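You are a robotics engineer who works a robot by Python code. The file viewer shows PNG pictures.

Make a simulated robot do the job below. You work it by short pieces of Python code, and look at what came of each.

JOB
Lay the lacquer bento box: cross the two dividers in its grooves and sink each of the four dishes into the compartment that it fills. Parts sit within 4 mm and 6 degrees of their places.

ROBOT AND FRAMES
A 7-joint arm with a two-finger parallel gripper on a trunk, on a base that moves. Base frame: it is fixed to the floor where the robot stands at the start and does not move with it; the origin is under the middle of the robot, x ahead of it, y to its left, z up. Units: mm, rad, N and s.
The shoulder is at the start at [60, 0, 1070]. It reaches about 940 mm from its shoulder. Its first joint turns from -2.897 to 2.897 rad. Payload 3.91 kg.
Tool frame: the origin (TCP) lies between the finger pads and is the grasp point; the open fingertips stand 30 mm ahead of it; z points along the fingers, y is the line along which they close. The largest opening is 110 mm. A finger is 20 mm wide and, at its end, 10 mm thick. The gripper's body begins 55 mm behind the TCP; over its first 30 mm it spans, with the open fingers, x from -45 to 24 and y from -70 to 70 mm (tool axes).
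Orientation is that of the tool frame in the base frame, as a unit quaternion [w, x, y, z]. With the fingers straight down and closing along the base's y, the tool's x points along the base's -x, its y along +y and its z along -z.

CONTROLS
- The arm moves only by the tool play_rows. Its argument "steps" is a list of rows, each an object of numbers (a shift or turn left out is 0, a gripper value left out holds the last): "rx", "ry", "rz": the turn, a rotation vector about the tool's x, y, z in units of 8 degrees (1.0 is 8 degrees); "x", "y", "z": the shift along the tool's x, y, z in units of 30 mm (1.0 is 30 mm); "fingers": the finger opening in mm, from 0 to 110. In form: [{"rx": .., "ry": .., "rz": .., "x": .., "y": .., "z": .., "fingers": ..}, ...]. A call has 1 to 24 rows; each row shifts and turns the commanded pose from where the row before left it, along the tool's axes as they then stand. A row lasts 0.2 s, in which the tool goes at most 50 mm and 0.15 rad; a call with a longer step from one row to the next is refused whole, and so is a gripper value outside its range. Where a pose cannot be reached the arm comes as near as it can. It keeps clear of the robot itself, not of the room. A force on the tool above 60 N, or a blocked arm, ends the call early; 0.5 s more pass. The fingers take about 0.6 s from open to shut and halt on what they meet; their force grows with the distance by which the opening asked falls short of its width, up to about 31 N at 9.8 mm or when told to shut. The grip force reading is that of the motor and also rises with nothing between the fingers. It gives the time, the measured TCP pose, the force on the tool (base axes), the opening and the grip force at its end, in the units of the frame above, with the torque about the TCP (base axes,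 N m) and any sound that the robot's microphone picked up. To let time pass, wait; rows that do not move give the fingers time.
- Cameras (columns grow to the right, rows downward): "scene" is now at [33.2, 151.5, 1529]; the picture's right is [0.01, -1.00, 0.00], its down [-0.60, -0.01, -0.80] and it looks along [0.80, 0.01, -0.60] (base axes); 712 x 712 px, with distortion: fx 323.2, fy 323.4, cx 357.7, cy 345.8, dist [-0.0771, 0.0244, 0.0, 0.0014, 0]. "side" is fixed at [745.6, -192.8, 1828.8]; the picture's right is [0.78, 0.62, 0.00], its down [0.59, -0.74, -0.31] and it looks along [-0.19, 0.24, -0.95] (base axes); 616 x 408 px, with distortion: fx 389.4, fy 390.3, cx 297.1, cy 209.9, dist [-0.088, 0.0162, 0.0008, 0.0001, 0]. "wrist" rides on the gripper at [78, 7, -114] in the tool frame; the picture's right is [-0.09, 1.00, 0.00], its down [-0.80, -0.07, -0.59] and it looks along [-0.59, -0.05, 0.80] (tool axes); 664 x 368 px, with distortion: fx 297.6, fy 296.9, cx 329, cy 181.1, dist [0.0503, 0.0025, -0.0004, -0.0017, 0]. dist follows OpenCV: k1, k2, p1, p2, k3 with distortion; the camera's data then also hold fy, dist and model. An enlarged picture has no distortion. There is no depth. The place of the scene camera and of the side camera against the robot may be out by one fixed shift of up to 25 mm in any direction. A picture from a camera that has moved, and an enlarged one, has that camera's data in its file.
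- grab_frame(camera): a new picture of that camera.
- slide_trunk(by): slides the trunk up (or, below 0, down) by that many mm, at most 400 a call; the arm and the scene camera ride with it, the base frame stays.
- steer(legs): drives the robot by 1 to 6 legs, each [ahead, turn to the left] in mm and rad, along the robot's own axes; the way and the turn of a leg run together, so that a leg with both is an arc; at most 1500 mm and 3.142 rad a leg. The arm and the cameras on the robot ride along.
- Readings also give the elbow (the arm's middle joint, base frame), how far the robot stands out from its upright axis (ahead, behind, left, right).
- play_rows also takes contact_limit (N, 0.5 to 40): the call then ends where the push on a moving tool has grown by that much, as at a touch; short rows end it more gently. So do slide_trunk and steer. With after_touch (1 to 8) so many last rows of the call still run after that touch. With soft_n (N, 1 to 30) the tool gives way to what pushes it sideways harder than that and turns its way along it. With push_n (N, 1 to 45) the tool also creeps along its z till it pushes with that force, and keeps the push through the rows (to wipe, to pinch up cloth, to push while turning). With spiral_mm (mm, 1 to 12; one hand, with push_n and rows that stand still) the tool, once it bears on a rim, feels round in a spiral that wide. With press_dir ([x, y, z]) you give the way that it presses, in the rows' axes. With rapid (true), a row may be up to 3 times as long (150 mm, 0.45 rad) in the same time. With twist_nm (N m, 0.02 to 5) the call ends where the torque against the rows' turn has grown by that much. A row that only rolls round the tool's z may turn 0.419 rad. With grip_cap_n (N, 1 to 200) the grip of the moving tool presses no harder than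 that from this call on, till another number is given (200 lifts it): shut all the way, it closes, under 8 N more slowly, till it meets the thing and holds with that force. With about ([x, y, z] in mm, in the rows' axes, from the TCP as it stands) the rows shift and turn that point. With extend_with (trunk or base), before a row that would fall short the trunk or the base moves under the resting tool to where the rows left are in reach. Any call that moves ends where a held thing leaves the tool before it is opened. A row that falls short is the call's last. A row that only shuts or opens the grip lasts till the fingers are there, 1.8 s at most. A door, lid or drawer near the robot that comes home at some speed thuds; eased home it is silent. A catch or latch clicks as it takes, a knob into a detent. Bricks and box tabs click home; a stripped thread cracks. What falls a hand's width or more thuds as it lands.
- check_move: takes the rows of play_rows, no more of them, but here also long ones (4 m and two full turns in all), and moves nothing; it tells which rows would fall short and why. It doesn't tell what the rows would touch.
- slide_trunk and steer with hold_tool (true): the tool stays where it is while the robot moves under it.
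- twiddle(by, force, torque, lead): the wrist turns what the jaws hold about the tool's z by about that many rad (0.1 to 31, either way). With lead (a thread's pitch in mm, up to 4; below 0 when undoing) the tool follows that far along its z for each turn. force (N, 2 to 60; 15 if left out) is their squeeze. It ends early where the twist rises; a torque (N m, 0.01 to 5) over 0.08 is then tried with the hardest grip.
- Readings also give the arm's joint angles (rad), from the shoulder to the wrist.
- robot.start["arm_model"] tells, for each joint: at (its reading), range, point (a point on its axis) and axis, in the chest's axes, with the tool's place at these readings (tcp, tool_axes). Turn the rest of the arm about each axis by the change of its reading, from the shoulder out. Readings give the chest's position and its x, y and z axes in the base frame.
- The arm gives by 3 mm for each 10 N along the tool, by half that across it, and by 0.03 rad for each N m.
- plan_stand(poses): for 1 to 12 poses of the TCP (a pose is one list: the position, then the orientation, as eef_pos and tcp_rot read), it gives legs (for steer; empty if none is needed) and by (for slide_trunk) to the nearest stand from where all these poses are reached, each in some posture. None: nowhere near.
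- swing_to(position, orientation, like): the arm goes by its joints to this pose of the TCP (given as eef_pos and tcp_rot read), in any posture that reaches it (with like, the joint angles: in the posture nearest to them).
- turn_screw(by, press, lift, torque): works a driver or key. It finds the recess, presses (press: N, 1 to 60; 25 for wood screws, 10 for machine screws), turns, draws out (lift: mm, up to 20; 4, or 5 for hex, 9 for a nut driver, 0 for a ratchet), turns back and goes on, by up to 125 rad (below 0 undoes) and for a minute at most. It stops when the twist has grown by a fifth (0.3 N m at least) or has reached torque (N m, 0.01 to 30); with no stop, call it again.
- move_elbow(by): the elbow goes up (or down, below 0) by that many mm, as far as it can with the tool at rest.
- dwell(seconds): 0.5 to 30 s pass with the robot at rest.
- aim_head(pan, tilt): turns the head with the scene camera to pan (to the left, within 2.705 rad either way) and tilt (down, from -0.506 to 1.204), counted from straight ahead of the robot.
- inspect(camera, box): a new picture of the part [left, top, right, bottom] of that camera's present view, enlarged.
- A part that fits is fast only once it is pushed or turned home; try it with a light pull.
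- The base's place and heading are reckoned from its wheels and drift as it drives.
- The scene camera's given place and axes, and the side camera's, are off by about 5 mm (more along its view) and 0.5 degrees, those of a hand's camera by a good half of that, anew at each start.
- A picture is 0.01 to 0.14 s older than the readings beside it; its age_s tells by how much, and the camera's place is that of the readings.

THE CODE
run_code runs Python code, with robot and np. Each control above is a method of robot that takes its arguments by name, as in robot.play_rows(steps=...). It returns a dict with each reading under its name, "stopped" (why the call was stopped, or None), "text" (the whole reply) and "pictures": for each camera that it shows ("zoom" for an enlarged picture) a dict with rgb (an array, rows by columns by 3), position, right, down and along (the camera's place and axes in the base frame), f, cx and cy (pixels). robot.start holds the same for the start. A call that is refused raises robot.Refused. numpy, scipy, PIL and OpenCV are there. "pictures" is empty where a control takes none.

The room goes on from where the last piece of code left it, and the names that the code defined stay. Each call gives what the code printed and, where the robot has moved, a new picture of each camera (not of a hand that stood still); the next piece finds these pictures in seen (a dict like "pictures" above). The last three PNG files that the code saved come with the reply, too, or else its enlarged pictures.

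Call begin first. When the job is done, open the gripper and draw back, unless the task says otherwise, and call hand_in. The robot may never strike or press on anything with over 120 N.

Request:
begin()

```text
The code runs in /workdir/runs/start0.
clock: 0.0
eef_pos: [286.5, -210.1, 1115.4]
tcp_rot: [0.0, 0.0, 1.0, 0.0]
force: [-0.1, 0.1, 0.5]
torque: [0.03, 0.03, -0.03]
grip_width: 109.7
finger_force: 0.1
joint angles: [0.093, -0.18, -0.583, 2.204, -0.112, 1.089, -0.616]
elbow: [22.2, -18.1, 1450.4]
trunk travel left (down, up): [-515.0, 95.0]
robot x, y, heading: [0.4, 2.1, 0.003]
stands out: [343.0, 250.0, 258.0, 280.0]
chest position: [-0.7, -0.7, 1069.4]
chest axes: [[1.0, 0.0, 0.0], [0.0, 1.0, 0.0], [0.0, 0.0, 1.0]]
head pan, tilt: [0.014, 0.646]
at 0 s; pictures: scene, wrist, side
```

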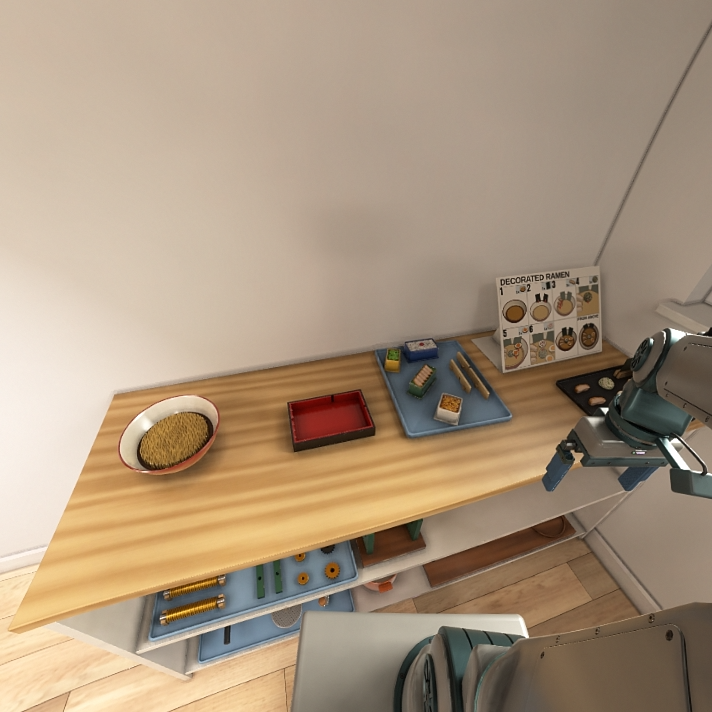

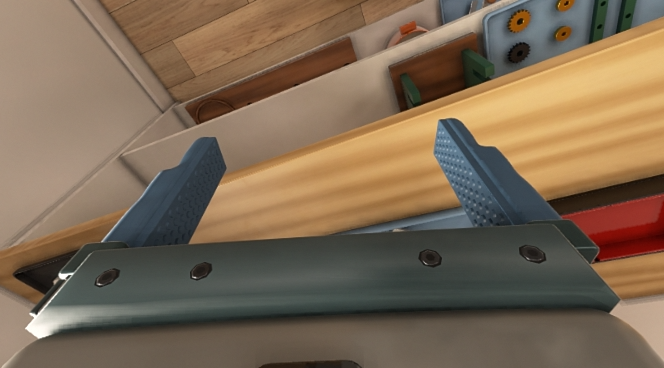

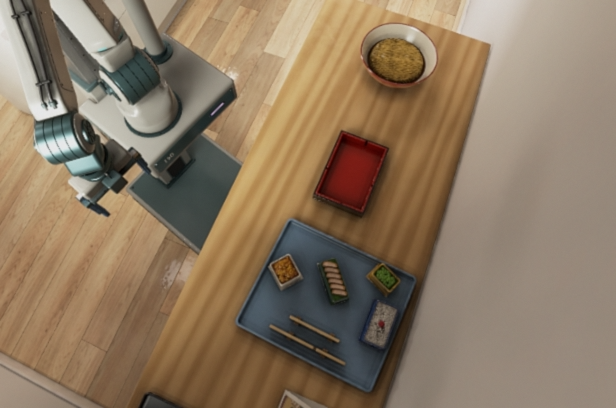

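```python
import json
print(robot.start.keys())
print(robot.start['arm_model'])
for k,v in robot.start['pictures'].items():
    print(k,{a:b for a,b in v.items() if a!='rgb'})
r=robot.inspect(camera='scene',box=[270,370,390,470])
r=robot.inspect(camera='scene',box=[365,325,525,450])
r=robot.inspect(camera='side',box=[300,115,410,225])
```

```text
dict_keys(['stopped', 'text', 'clock', 'eef_pos', 'tcp_rot', 'force', 'torque', 'grip_width', 'finger_force', 'joint angles', 'elbow', 'trunk travel left (down, up)', 'robot x, y, heading', 'stands out', 'chest position', 'chest axes', 'head pan, tilt', 'pictures', 'arm_model'])
{'at': [0.0925, -0.17925, -0.58277, 2.20505, -0.11083, 1.08926, -0.61628], 'range': [[-2.86234, 2.86234], [-1.46608, 2.05949], [-2.56563, 2.56563], [0.03491, 2.56563], [-2.86234, 2.86234], [-2.00713, 2.00713], [-3.00197, 3.00197]], 'point': [[60.0, 0.0, -159.9], [60.0, 0.0, 0.1], [39.8, 1.9, 112.2], [21.5, -17.4, 379.6], [114.3, -88.2, 361.0], [286.4, -210.1, 250.8], [286.5, -210.1, 180.8]], 'axis': [[0.0, 0.0, -1.0], [0.0923, 0.9957, 0.0], [-0.1776, 0.0164, 0.984], [0.6163, 0.7814, 0.0982], [0.7233, -0.5122, -0.4631], [0.578, 0.816, 0.0001], [0.0001, 0.0, -1.0]], 'slides': [False, False, False, False, False, False, False], 'tcp': [286.5, -210.1, 45.8], 'tool_axes': [[-1.0, 0.0001, -0.0001], [0.0001, 1.0, 0.0], [0.0001, 0.0, -1.0]]}
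scene {'position': array([  33.2,  151.5, 1529. ]), 'right': array([ 0.0133, -0.9999,  0.    ]), 'down': array([-0.6021, -0.008 , -0.7984]), 'along': array([ 0.7983,  0.0106, -0.6021]), 'f': 323.2, 'cx': 357.7, 'cy': 345.8, 'fy': 323.4, 'dist': array([-0.0771,  0.0244,  0.    ,  0.0014,  0.    ]), 'model': 'radial', 'age_s': 0.078}
wrist {'position': array([ 208.5, -202.7, 1229.6]), 'right': array([8.92e-02, 9.96e-01, 1.00e-04]), 'down': array([ 0.801 , -0.0718,  0.5944]), 'along': array([ 0.592 , -0.053 , -0.8042]), 'f': 297.6, 'cx': 329.0, 'cy': 181.1, 'fy': 296.9, 'dist': array([ 0.0503,  0.0025, -0.0004, -0.0017,  0.    ]), 'model': 'radial', 'age_s': 0.078}
side {'position': array([ 745.6, -192.8, 1828.8]), 'right': array([0.7811, 0.6244, 0.    ]), 'down': array([ 0.5941, -0.7432, -0.3078]), 'along': array([-0.1922,  0.2404, -0.9514]), 'f': 389.4, 'cx': 297.1, 'cy': 209.9, 'fy': 390.3, 'dist': array([-0.088 ,  0.0162,  0.0008,  0.0001,  0.    ]), 'model': 'radial', 'age_s': 0.091}
at 0 s; pictures: 002_zoom.png, 003_zoom.png, 004_zoom.png
```

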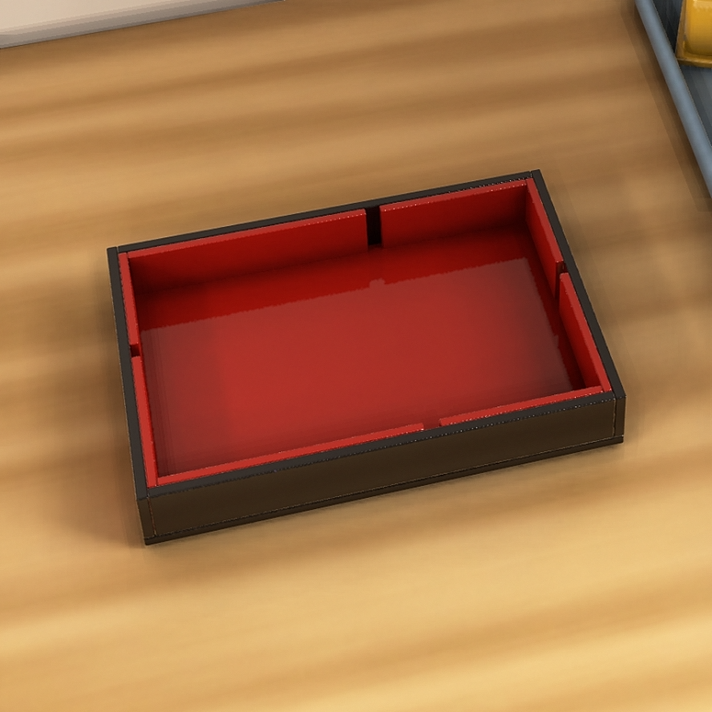

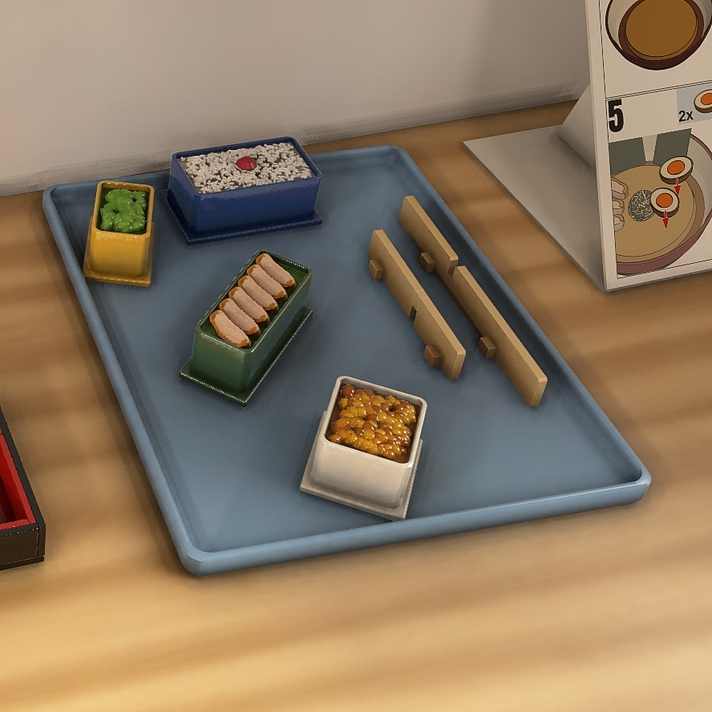

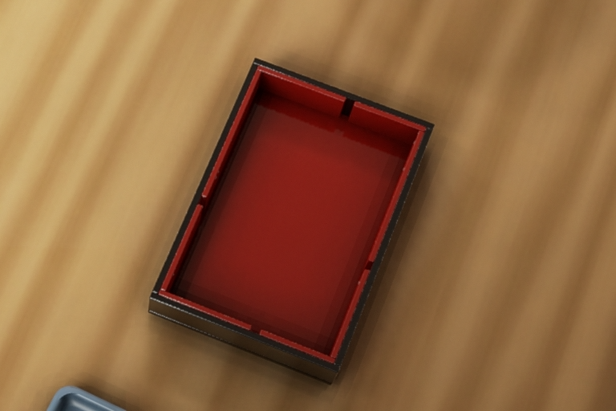

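```python
Z={}
Z['side_tray']=robot.inspect(camera='side',box=[230,210,425,400])['pictures']['zoom']
Z['sc_div']=robot.inspect(camera='scene',box=[435,345,500,410])['pictures']['zoom']
Z['side_div']=robot.inspect(camera='side',box=[255,300,360,380])['pictures']['zoom']
for k,v in Z.items():
    print(k,v['rgb'].shape,{a:b for a,b in v.items() if a!='rgb'})
```

```text
side_tray (411, 616, 3) {'position': array([ 745.6, -192.8, 1828.8]), 'right': array([0.7811, 0.6244, 0.    ]), 'down': array([ 0.5941, -0.7432, -0.3078]), 'along': array([-0.1922,  0.2404, -0.9514]), 'f': 819.3, 'cx': 241.6, 'cy': -0.3, 'age_s': 0.091}
sc_div (712, 712, 3) {'position': array([  33.2,  151.5, 1529. ]), 'right': array([ 0.0133, -0.9999,  0.    ]), 'down': array([-0.6021, -0.008 , -0.7984]), 'along': array([ 0.7983,  0.0106, -0.6021]), 'f': 3436.5, 'cx': -824.4, 'cy': 13.6, 'age_s': 0.078}
side_div (411, 616, 3) {'position': array([ 745.6, -192.8, 1828.8]), 'right': array([0.7811, 0.6244, 0.    ]), 'down': array([ 0.5941, -0.7432, -0.3078]), 'along': array([-0.1922,  0.2404, -0.9514]), 'f': 1937.0, 'cx': 255.0, 'cy': -449.0, 'age_s': 0.091}
at 0 s; pictures: 005_zoom.png, 006_zoom.png, 007_zoom.png
```

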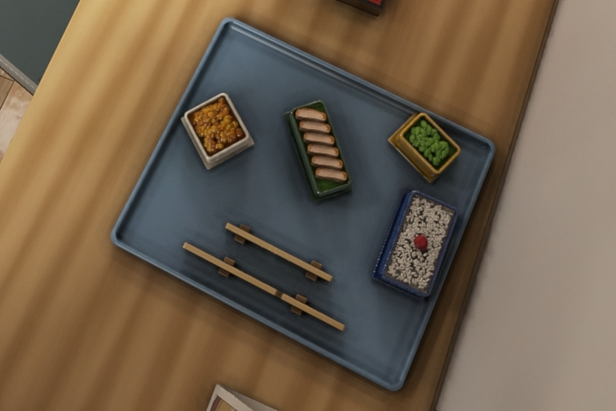

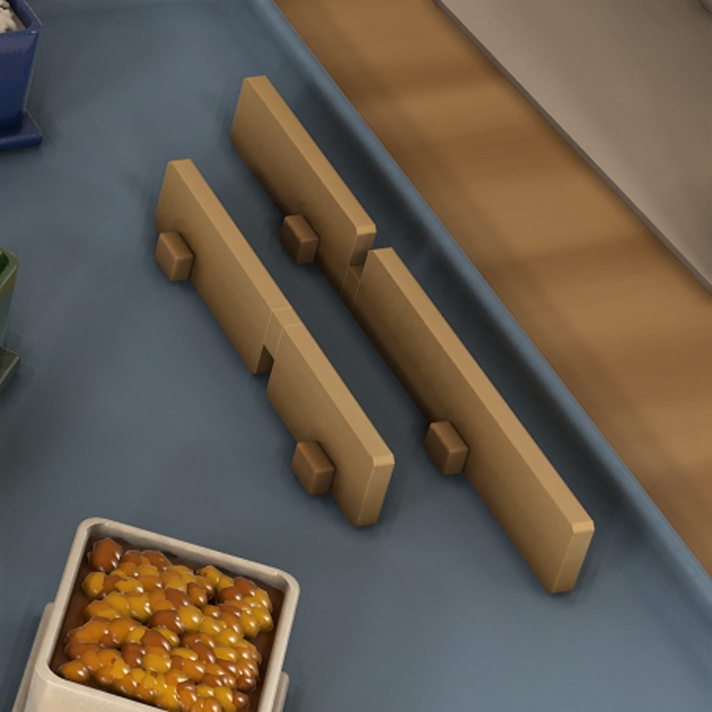

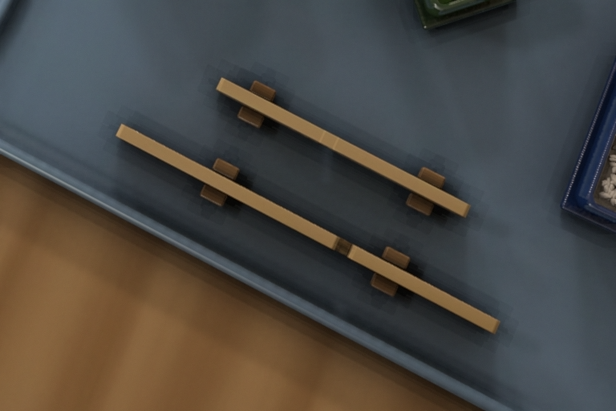

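```python
import cv2
from PIL import Image, ImageDraw
from scipy.spatial.transform import Rotation as Rot
from scipy.optimize import least_squares
np.set_printoptions(precision=2,suppress=True,linewidth=150)
def Kd(p):
    K=np.array([[p['f'],0,p['cx']],[0,p.get('fy',p['f']),p['cy']],[0,0,1.]])
    d=np.array(p.get('dist',np.zeros(5)),float)
    return K,d
def Rc(p):
    M=np.array([p['right'],p['down'],p['along']]).T
    U,S,Vt=np.linalg.svd(M); return U@Vt
def ray(p,u,v):
    K,d=Kd(p)
    n=cv2.undistortPointsIter(np.array([[[u,v]]],float),K,d,None,None,(3,50,1e-9))[0,0]
    w=Rc(p)@np.array([n[0],n[1],1.]); return np.array(p['position'],float),w/np.linalg.norm(w)
def proj(p,X):
    K,d=Kd(p); X=np.atleast_2d(X).astype(float)
    Y=(X-p['position'])@Rc(p)
    return cv2.projectPoints(Y,np.zeros(3),np.zeros(3),K,d)[0][:,0]
def onz(p,u,v,z):
    o,w=ray(p,u,v); return o+w*(z-o[2])/w[2]
def tri(*obs):
    A=np.zeros((3,3));b=np.zeros(3);rs=[]
    for p,u,v in obs:
        o,w=ray(p,u,v);M=np.eye(3)-np.outer(w,w);A+=M;b+=M@o;rs.append((o,M))
    X=np.linalg.solve(A,b)
    return X,[round(float(np.linalg.norm(M@(X-o))),1) for o,M in rs]
Z['sc_box']=robot.inspect(camera='scene',box=[270,370,390,470])['pictures']['zoom']
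Z['sc_tray']=robot.inspect(camera='scene',box=[365,325,525,450])['pictures']['zoom']
Z['side_box']=robot.inspect(camera='side',box=[300,115,410,225])['pictures']['zoom']
a,b=Z['sc_box'],Z['side_box']
for n,(p,q) in dict(FL=((108,248),(433,124)),FR=((539,170),(338,369)),NR=((626,396),(151,293)),NL=((137,497),(255,59))).items():
    print(n,tri((a,*p),(b,*q)))
print('NR bottom',tri((a,623,441),(b,149,312)))
a,b=Z['sc_div'],Z['side_div']
for n,(p,q) in dict(Lfar=((255,77),(497,326)),Lnear=((583,524),(121,131)),Lnotch=((372,242),(344,246)),Sfar=((180,160),(466,209)),Snear=((383,460),(221,85)),Sn=((286,317),(330,139))).items():
    print(n,tri((a,*p),(b,*q)))
a,b=Z['sc_tray'],Z['side_tray']
for n,(p,q) in dict(rice=((246,162),(421,242)),yel=((124,208),(430,143)),grn=((252,297),(320,146)),wh=((375,420),(216,126)),trayNR=((648,482),(112,238)),trayNL=((190,563),(226,18))).items():
    print(n,tri((a,*p),(b,*q)))
a=robot.start['pictures']['scene'];b=robot.start['pictures']['side']
print('table FL',tri((a,114,394),(b,490,43)))
```

```text
FL (array([638.51, 348.69, 874.69]), [3.9, 3.9])
FR (array([693.96, 149.6 , 874.4 ]), [2.3, 2.3])
NR (array([557.76, 112.04, 874.44]), [1.5, 1.5])
NL (array([503.7 , 311.46, 872.49]), [4.1, 4.1])
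NR bottom (array([559.39, 111.21, 840.89]), [2.5, 2.5])
Lfar (array([ 873.48, -172.59,  873.4 ]), [1.6, 1.6])
Lnear (array([ 683.66, -214.6 ,  872.11]), [1.6, 1.6])
Lnotch (array([ 797.56, -189.04,  871.92]), [1.7, 1.7])
Sfar (array([ 831.98, -140.5 ,  873.89]), [1.8, 1.8])
Snear (array([ 707.47, -168.45,  871.57]), [1.8, 1.8])
Sn (array([ 763.17, -155.5 ,  873.12]), [1.8, 1.8])
rice (array([884.98, -49.44, 895.23]), [2.6, 2.6])
yel (array([831.61,  46.45, 892.17]), [2.7, 2.7])
grn (array([736.38, -33.46, 892.09]), [3.7, 3.7])
wh (array([628.87, -91.18, 890.07]), [1.9, 1.9])
trayNR (array([ 612.6 , -261.19,  855.07]), [1.5, 1.5])
trayNL (array([549.28,  26.06, 852.52]), [3.1, 3.1])
table FL (array([679.89, 890.2 , 848.16]), [5.7, 5.7])
at 0 s; pictures: 008_zoom.png, 009_zoom.png, 010_zoom.png
```

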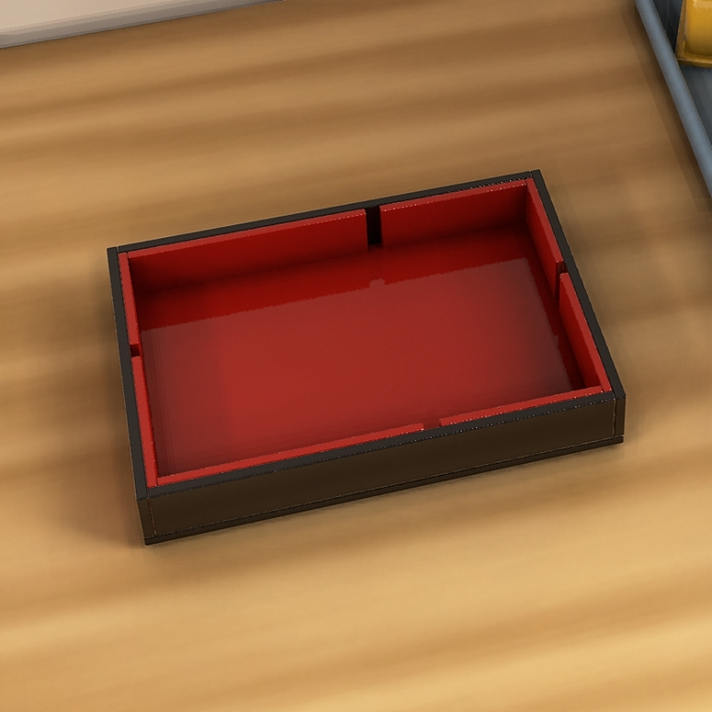

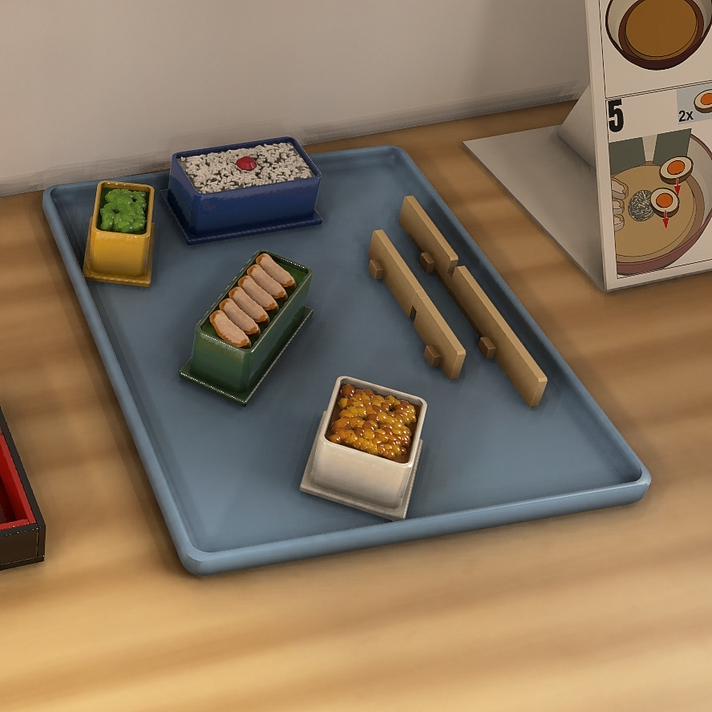

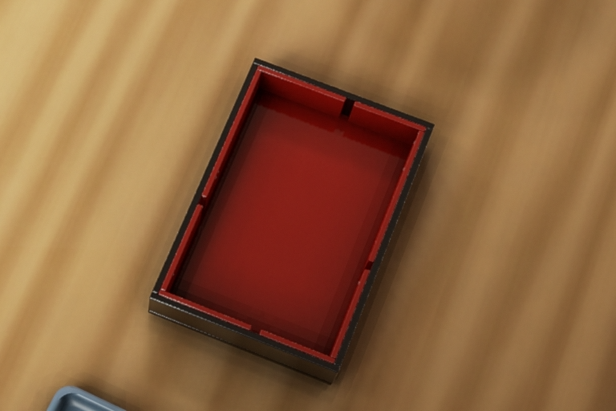

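```python
a=robot.start['pictures']['scene'];b=robot.start['pictures']['side']
n=np.array([np.cos(np.radians(15.3)),np.sin(np.radians(15.3)),0]);t=np.array([-n[1],n[0],0])
for nm,p,uv in [('edge',a,(10,627)),('edge',a,(300,543)),('edge',a,(540,474)),('edge',b,(325,0)),('edge',b,(200,252)),('edge',b,(128,406)),('back',b,(490,43)),('back',b,(420,290)),('back',a,(114,394)),('back',a,(370,351)),('card',a,(503,373)),('card',a,(472,340)),('card',a,(602,351))]:
    X=onz(p,*uv,841);print(nm,X,round(X@n),round(X@t))
def quat_down(yaw):
    # tool z down; yaw=0: tool x = -base x
    R=Rot.from_euler('z',yaw)*Rot.from_matrix(np.diag([-1.,1,-1]))
    return R
def q_wxyz(R):
    q=R.as_quat();return [float(q[3]),float(q[0]),float(q[1]),float(q[2])]
def R_of(q): return Rot.from_quat([q[1],q[2],q[3],q[0]])
y0=np.radians(15)
poses=[[885,-49,900]+q_wxyz(quat_down(y0+np.pi/2)),[885,-49,1000]+q_wxyz(quat_down(y0-np.pi/2)),[778,-193,880]+q_wxyz(quat_down(y0)),[598,230,880]+q_wxyz(quat_down(y0+np.pi/2)),[598,230,880]+q_wxyz(quat_down(y0)),[629,-91,900]+q_wxyz(quat_down(0))]
print(robot.plan_stand(poses=poses)['text'])
r=robot.inspect(camera='side',box=[20,0,300,280])
```

```text
edge [150.75 740.97 841.  ] 341 675
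edge [293.64 269.99 841.  ] 354 183
edge [ 447.81 -273.72  841.  ] 360 -382
edge [160.07 688.64 841.  ] 336 622
edge [ 420.86 -189.71  841.  ] 356 -294
edge [ 537.05 -573.84  841.  ] 367 -695
back [679.71 889.52 841.  ] 890 679
back [921.35  85.04 841.  ] 911 -161
back [690.78 906.58 841.  ] 906 692
back [916.06 120.65 841.  ] 915 -125
card [ 806.16 -306.06  841.  ] 697 -508
card [ 986.08 -253.19  841.  ] 884 -504
card [ 926.04 -712.19  841.  ] 705 -931
legs: None
by: None
at 0 s; pictures: scene, wrist, side, 012_zoom.png
```

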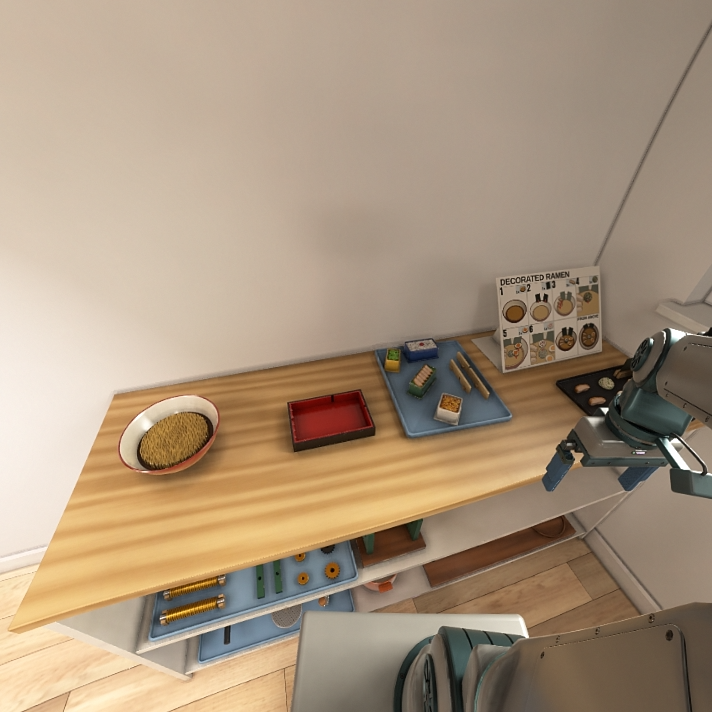

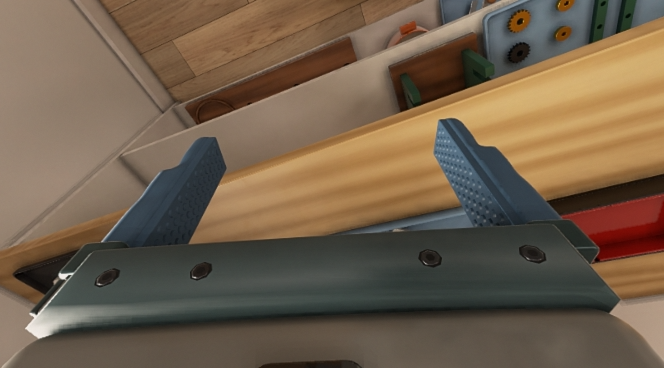

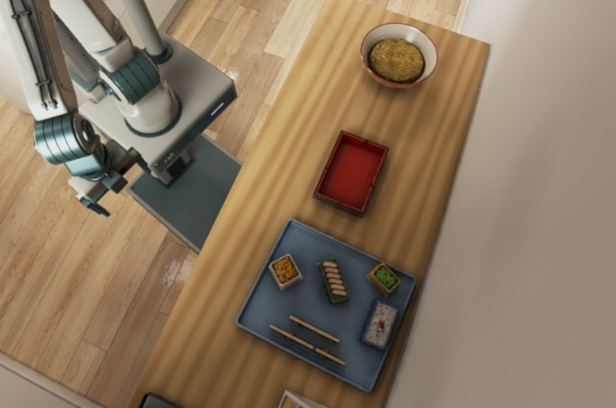

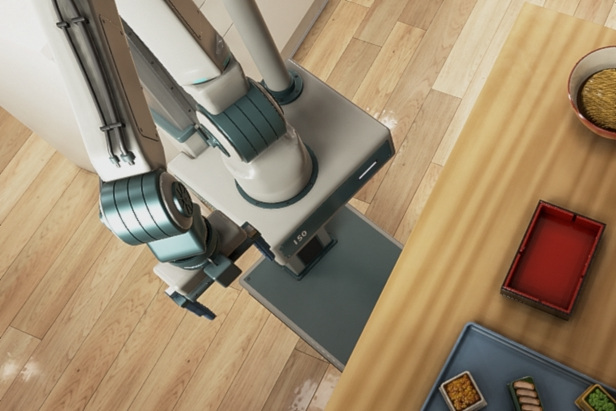

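```python
r=robot.aim_head(pan=0.0,tilt=1.2)
print(r['text'])
for P in poses:
    print(P[:3],robot.plan_stand(poses=[P])['text'].replace('\n',' | '))
for uv in [(190,680),(583,535)]:
    X=onz(a,*uv,0);print(X,X@n)
```

```text
clock: 1.4
eef_pos: [286.5, -210.1, 1115.4]
tcp_rot: [0.0, 0.0, 1.0, 0.0]
force: [0.0, 0.5, 0.1]
torque: [0.0, 0.05, 0.02]
grip_width: 109.7
finger_force: 0.1
joint angles: [0.093, -0.18, -0.583, 2.204, -0.112, 1.089, -0.616]
elbow: [22.2, -18.1, 1450.4]
trunk travel left (down, up): [-515.0, 95.0]
robot x, y, heading: [0.4, 2.1, 0.003]
stands out: [343.0, 250.0, 258.0, 280.0]
chest position: [-0.7, -0.7, 1069.4]
chest axes: [[1.0, 0.0, 0.0], [0.0, 1.0, 0.0], [0.0, 0.0, 1.0]]
head pan, tilt: [-0.002, 1.201]
[885, -49, 900] legs: [[0.0, -0.983], [270.4, 0.0], [0.0, 1.244]] | by: 0.0
[885, -49, 1000] legs: None | by: None
[778, -193, 880] legs: [[0.0, -0.983], [270.4, 0.0], [0.0, 1.244]] | by: 0.0
[598, 230, 880] legs: [] | by: 0.0
[598, 230, 880] legs: [] | by: 0.0
[629, -91, 900] legs: [] | by: 0.0
[164.59 726.55   0.  ] 350.4708932642312
[ 646.13 -863.1     0.  ] 395.4822031717687
at 1 s; pictures: scene, wrist, side
```

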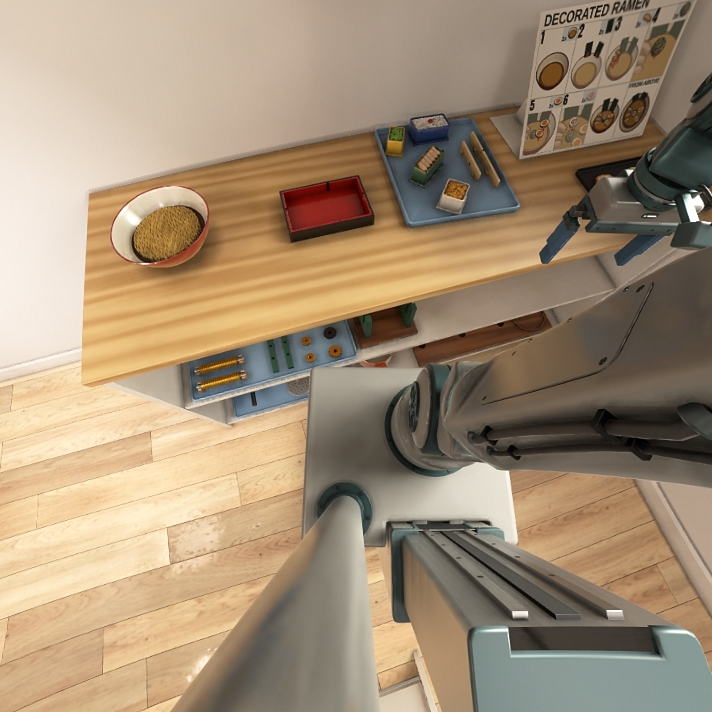

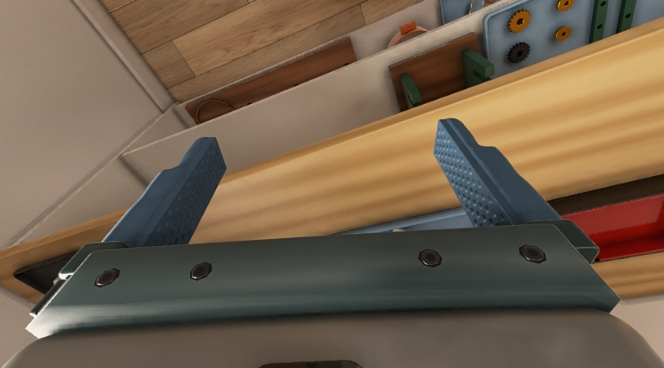

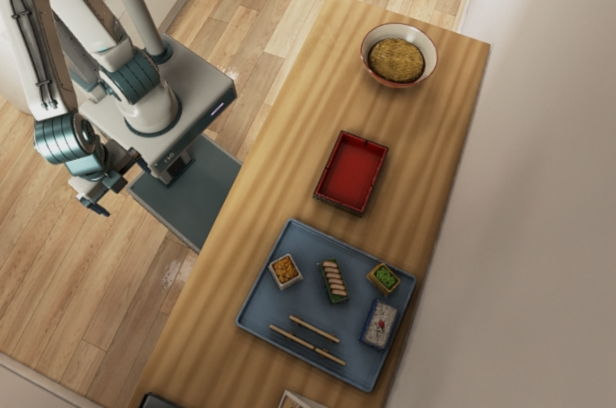

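```python
def save(p,name): Image.fromarray(p['rgb']).save(name)
r=robot.aim_head(pan=2.6,tilt=0.9); save(r['pictures']['scene'],'l1.png') if r['pictures'] else save(robot.grab_frame(camera='scene')['pictures']['scene'],'l1.png')
r=robot.aim_head(pan=-2.3,tilt=0.9); save(robot.grab_frame(camera='scene')['pictures']['scene'],'l2.png')
r=robot.aim_head(pan=-1.2,tilt=0.9)
for z in (100,200,300):
    print(z,[onz(b,*uv,z) for uv in [(128,188),(200,251),(200,135),(242,163)]])
```

```text
100 [array([-312.03, -179.65,  100.  ]), array([ 174.11, -184.  ,  100.  ]), array([-231.15,  247.77,  100.  ]), array([ 37.08, 263.61, 100.  ])]
200 [array([-250.85, -180.41,  200.  ]), array([ 207.17, -184.51,  200.  ]), array([-174.65,  222.28,  200.  ]), array([ 78.06, 237.21, 200.  ])]
300 [array([-189.68, -181.17,  300.  ]), array([ 240.23, -185.02,  300.  ]), array([-118.15,  196.8 ,  300.  ]), array([119.05, 210.81, 300.  ])]
at 10 s; pictures: scene, wrist, side, l1.png, l2.png
```

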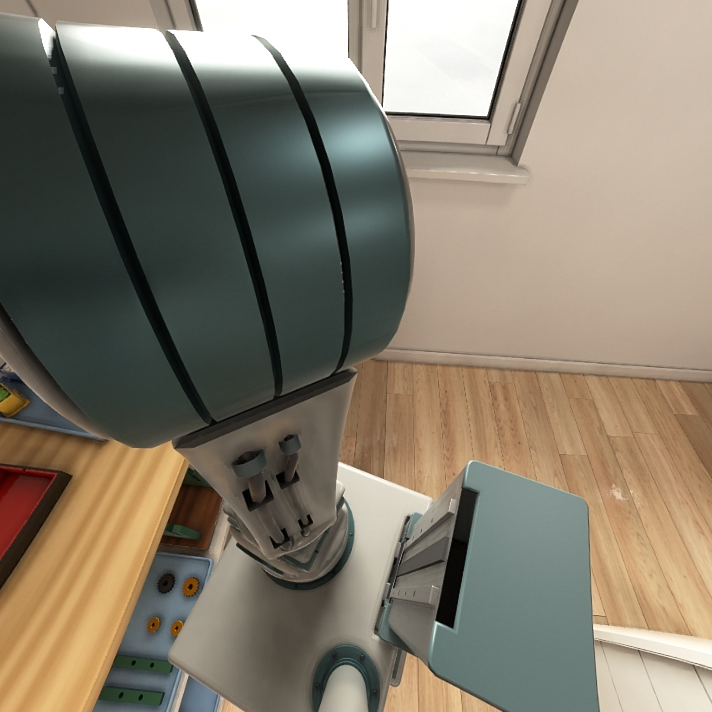

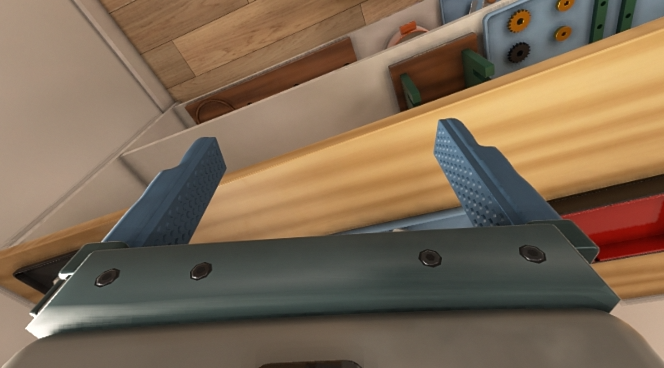

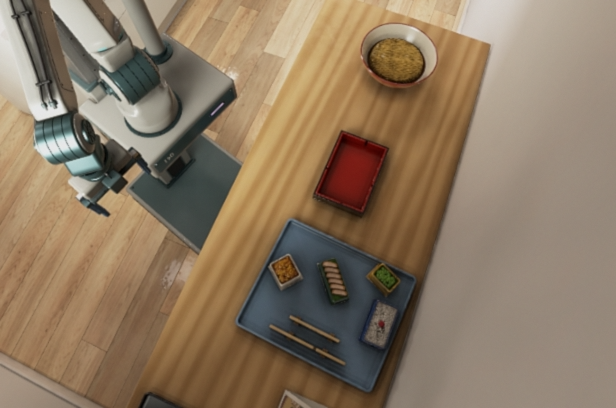

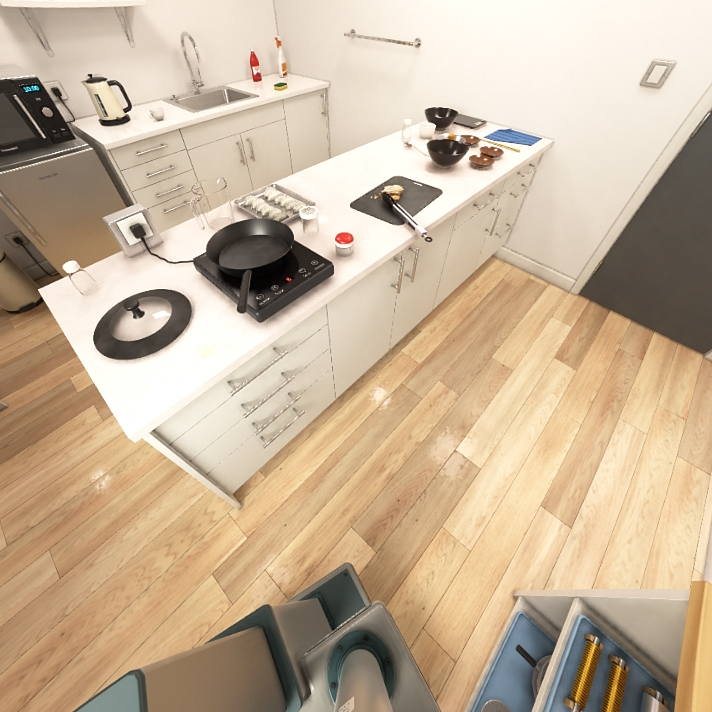

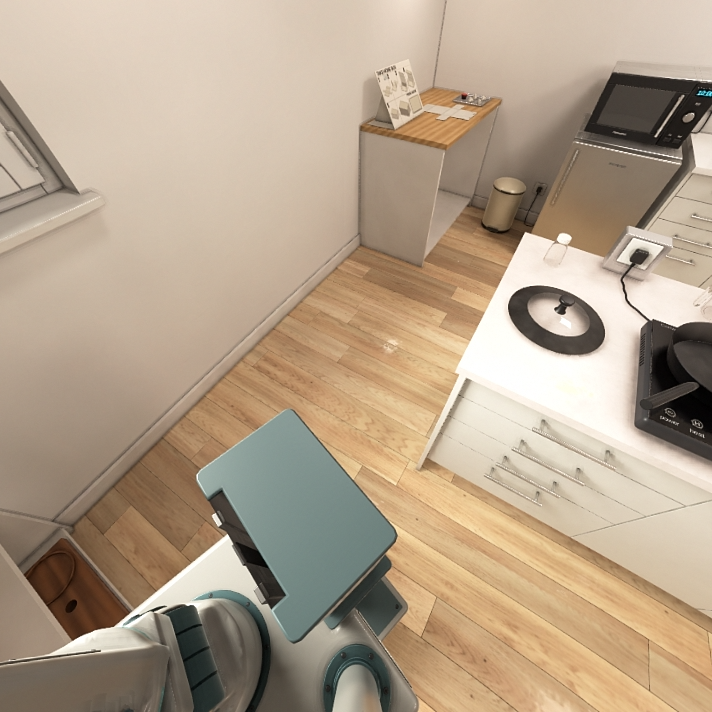

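```python
r=robot.aim_head(pan=0.0,tilt=0.95)
r=robot.steer(legs=[[-60,0],[0,np.radians(95)],[-235,0],[0,np.radians(-79)],[140,0]])
print(r['text'])
```

```text
clock: 23.0
eef_pos: [437.9, -311.0, 1115.6]
tcp_rot: [0.001, -0.15, 0.989, 0.0]
force: [0.2, 1.1, 0.4]
torque: [-0.02, 0.0, -0.02]
grip_width: 109.7
finger_force: 0.1
joint angles: [0.093, -0.18, -0.583, 2.204, -0.112, 1.089, -0.616]
elbow: [127.9, -207.8, 1449.3]
trunk travel left (down, up): [-516.0, 94.0]
robot x, y, heading: [99.8, -195.3, 0.305]
stands out: [342.0, 250.0, 258.0, 280.0]
chest position: [102.0, -197.2, 1069.7]
chest axes: [[0.9545, 0.2981, 0.0003], [-0.2981, 0.9545, 0.0], [-0.0003, -0.0001, 1.0]]
head pan, tilt: [0.0, 0.949]
at 23 s; pictures: scene, wrist, side
```

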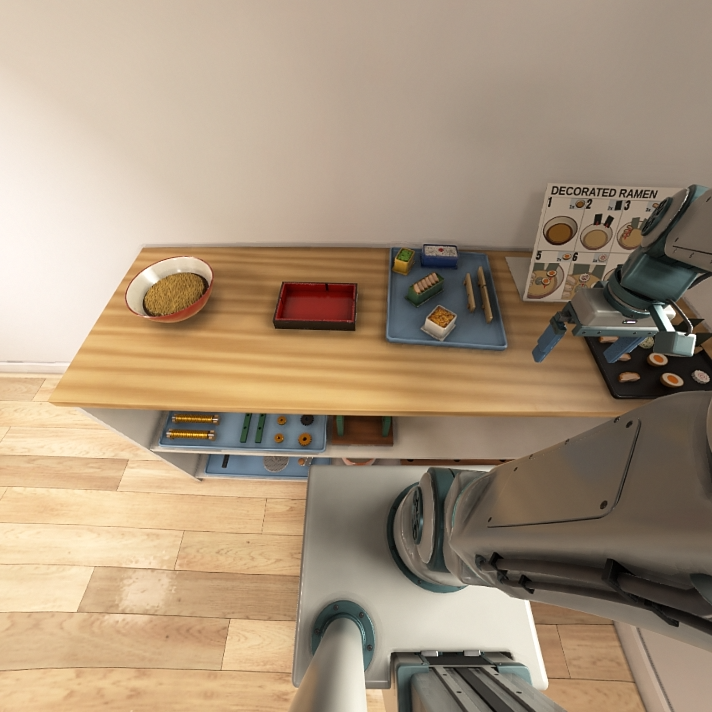

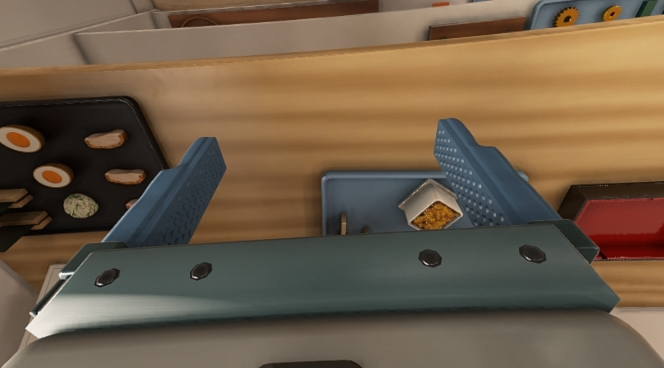

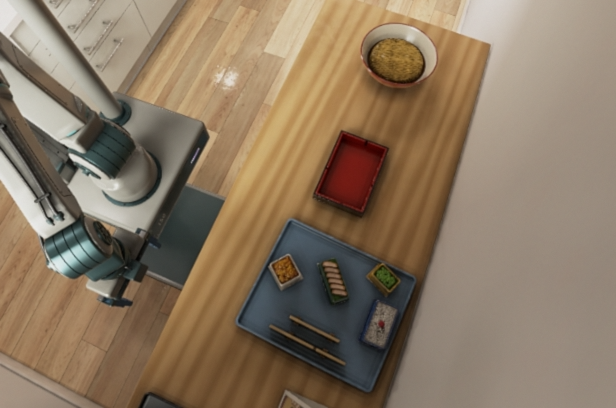

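```python
p=seen['scene']
h=0.305;fw=np.array([np.cos(h),np.sin(h),0]);lf=np.array([-fw[1],fw[0],0]);B=np.array([99.8,-195.3,0])
for nm,uv,z in [('edge',(52,402),841),('edge',(350,411),841),('edge',(620,414),841),('shelf floor',(200,479),0),('shelf floor',(300,481),0),('rice',(439,250),893),('box',(276,320),874)]:
    X=onz(p,*uv,z);print(nm,X,round((X-B)@fw),round((X-B)@lf))
zz=robot.inspect(camera='scene',box=[140,390,340,500])
```

```text
edge [150.44 727.05 841.  ] 325 865
edge [346.24  54.2  841.  ] 310 164
edge [ 514.84 -530.33  841.  ] 295 -444
shelf floor [176.7  729.46   0.  ] 351 859
shelf floor [312.44 294.94   0.  ] 350 404
rice [888.59 -46.35 893.  ] 797 -95
box [511.42 305.36 874.  ] 543 354
at 23 s; pictures: 031_zoom.png
```

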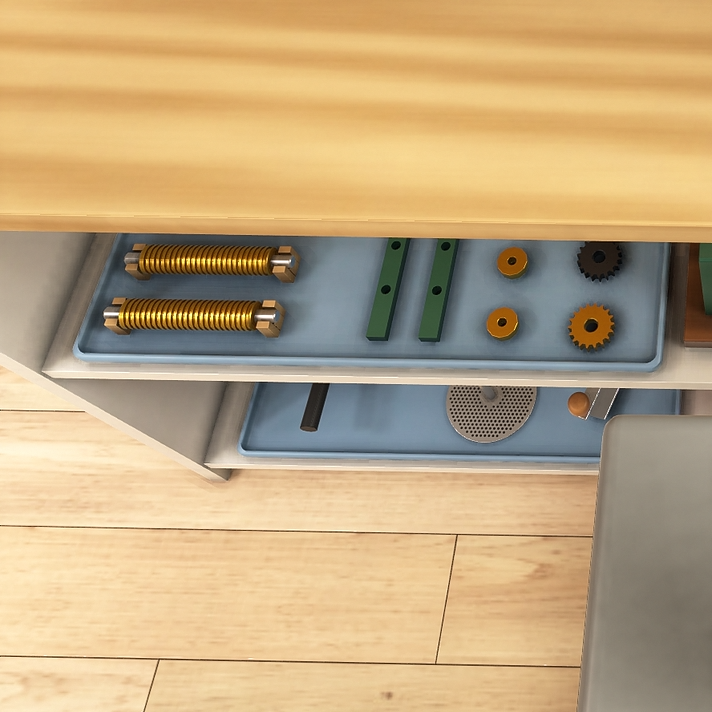

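```python
r=robot.steer(legs=[[0,-0.02],[42,0]])
print(r['text'])
S={'r':r}
def cur():
    r=S['r'];return np.array(r['eef_pos'],float),R_of(r['tcp_rot'])
def mkrows(p0,R0,p1,R1,step=35,rstep=0.12,fingers=None,n=None,ease=False):
    d=np.array(p1,float)-p0;rv=(R0.inv()*R1).as_rotvec()
    if n is None: n=int(max(1,np.ceil(np.linalg.norm(d)/step),np.ceil(np.linalg.norm(rv)/rstep)))
    w=np.ones(n)
    if ease and n>=2:
        w=np.r_[0.3,0.7,np.ones(n-1),0.7,0.3] if n>2 else np.r_[0.3,0.7,0.7,0.3]
    w=w/w.sum();rows=[];R=R0
    for k in w:
        s=R.inv().apply(d*k)/30;q=rv*k/np.radians(8)
        row=dict(x=float(s[0]),y=float(s[1]),z=float(s[2]),rx=float(q[0]),ry=float(q[1]),rz=float(q[2]))
        if fingers is not None: row['fingers']=float(fingers)
        rows.append(row);R=R*Rot.from_rotvec(rv*k)
    return rows
def yaw_of(R):
    x=-R.as_matrix()[:,0];return np.degrees(np.arctan2(x[1],x[0]))
def st(r=None):
    r=r or S['r'];R=R_of(r['tcp_rot'])
    print('pos',np.array(r['eef_pos']),'yaw %.2f'%yaw_of(R),'z',np.round(R.as_matrix()[:,2],3).tolist(),'F',r['force'],'T',r['torque'],'grip',r['grip_width'],r['finger_force'],'stop',r['stopped'])
def play(rows,**k):
    for i in range(0,len(rows),24):
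        r=robot.play_rows(steps=rows[i:i+24],**k);S['r']=r
        if r['stopped']: print('STOPPED',r['stopped']);break
    return r
def goto(p1,R1=None,step=35,rstep=0.12,fingers=None,ease=True,quiet=False,**k):
    p0,R0=cur()
    if R1 is None:R1=R0
    r=play(mkrows(p0,R0,p1,R1,step,rstep,fingers,ease=ease),**k)
    if not quiet: st()
    return r
def D(deg): return quat_down(np.radians(deg))
def check(p1,R1):
    p0,R0=cur()
    return robot.check_move(steps=mkrows(p0,R0,p1,R1,step=60,rstep=0.25))['text']
print(check([888,-46,905],D(16)))
print(check([888,-46,905],D(106)))
print(check([888,-46,905],D(-74)))
print(check([888,-46,905],D(-164)))
```

```text
clock: 24.5
eef_pos: [477.1, -307.4, 1117.1]
tcp_rot: [0.0, -0.141, 0.99, 0.0]
force: [-1.2, 0.4, -0.4]
torque: [0.02, 0.0, 0.02]
grip_width: 109.7
finger_force: 0.1
joint angles: [0.093, -0.18, -0.583, 2.204, -0.112, 1.089, -0.616]
elbow: [167.3, -197.1, 1449.7]
trunk travel left (down, up): [-515.0, 95.0]
robot x, y, heading: [142.8, -183.3, 0.28]
stands out: [343.0, 257.0, 258.0, 280.0]
chest position: [143.3, -185.0, 1070.3]
chest axes: [[0.9603, 0.2789, -0.0005], [-0.2789, 0.9603, 0.0], [0.0005, 0.0002, 1.0]]
head pan, tilt: [0.0, 0.949]
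every row is in reach
every row is in reach
every row is in reach
every row is in reach
at 24 s; pictures: scene, wrist, side
```

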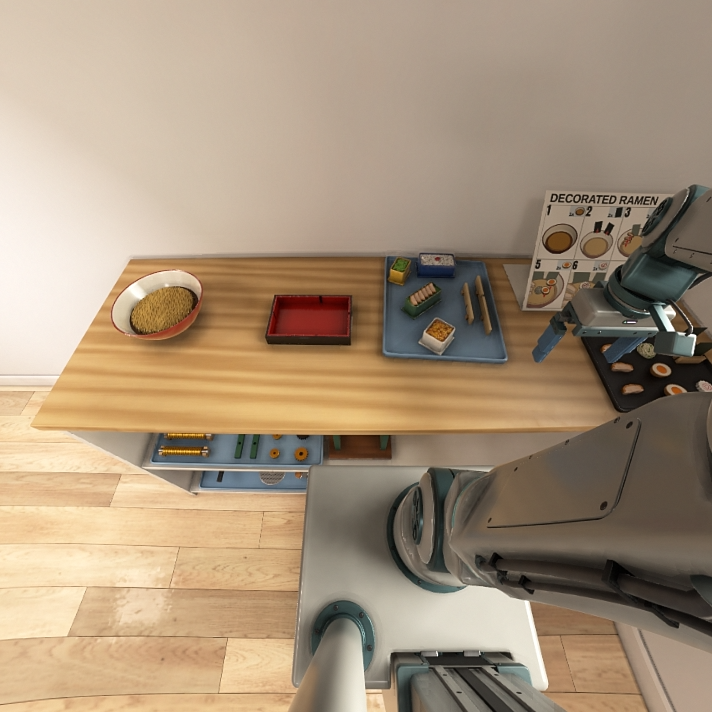

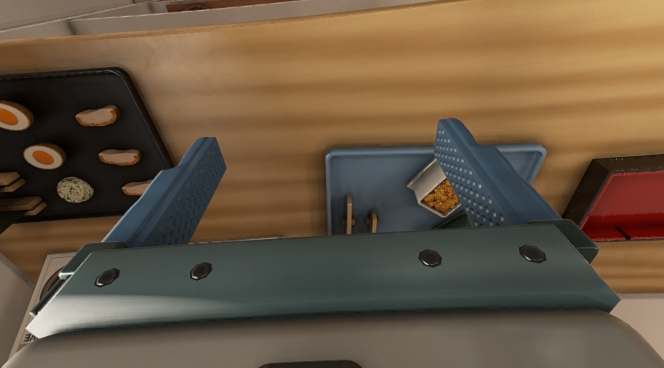

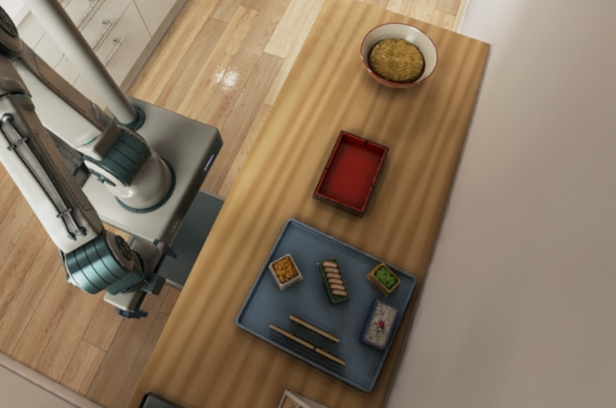

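```python
n=np.array([np.cos(np.radians(15.6)),np.sin(np.radians(15.6)),0]);t=np.array([-n[1],n[0],0]);ez=np.array([0,0,1.])
BC=np.array([602.,228.,0])
goto(BC-10*n+1100*ez,D(15.6))
goto(BC-0*n+1010*ez,D(15.6))
print(S['r']['joint angles'],S['r']['chest position'],S['r']['trunk travel left (down, up)'])
V={}
def shot(name,box=None,cam='wrist'):
    r=robot.inspect(camera=cam,box=box) if box is not None else robot.grab_frame(camera=cam)
    p=dict(r['pictures']['zoom' if box is not None else cam])
    p['tcp']=np.array(S['r']['eef_pos'],float);p['q']=list(S['r']['tcp_rot']);p['cam']=cam
    V[name]=p;return p
p=shot('b0');print({k:v for k,v in p.items() if k!='rgb'})
```

```text
pos [ 591.6  225.2 1099.1] yaw 15.63 z [-0.003, -0.006, -1.0] F [0.0, 0.0, 0.0] T [-0.01, 0.0, -0.01] grip 109.7 0.0 stop None
pos [ 604.5  228.4 1010.1] yaw 15.63 z [0.003, 0.005, -1.0] F [0.1, -0.7, 0.4] T [0.01, 0.0, -0.01] grip 109.7 0.1 stop None
[-0.457, 0.595, 0.056, 1.52, -0.035, 1.021, 0.529] [142.8, -185.0, 1070.3] [-515.0, 95.0]
{'position': array([ 526.5,  213. , 1124.1]), 'right': array([-0.18,  0.98,  0.  ]), 'down': array([0.79, 0.15, 0.6 ]), 'along': array([ 0.59,  0.11, -0.8 ]), 'f': 297.6, 'cx': 329.0, 'cy': 181.1, 'fy': 296.9, 'dist': array([ 0.05,  0.  , -0.  , -0.  ,  0.  ]), 'model': 'radial', 'age_s': 0.086, 'tcp': array([ 604.5,  228.4, 1010.1]), 'q': [0.002, -0.136, 0.991, 0.002], 'cam': 'wrist'}
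at 30 s; pictures: scene, wrist, side
```

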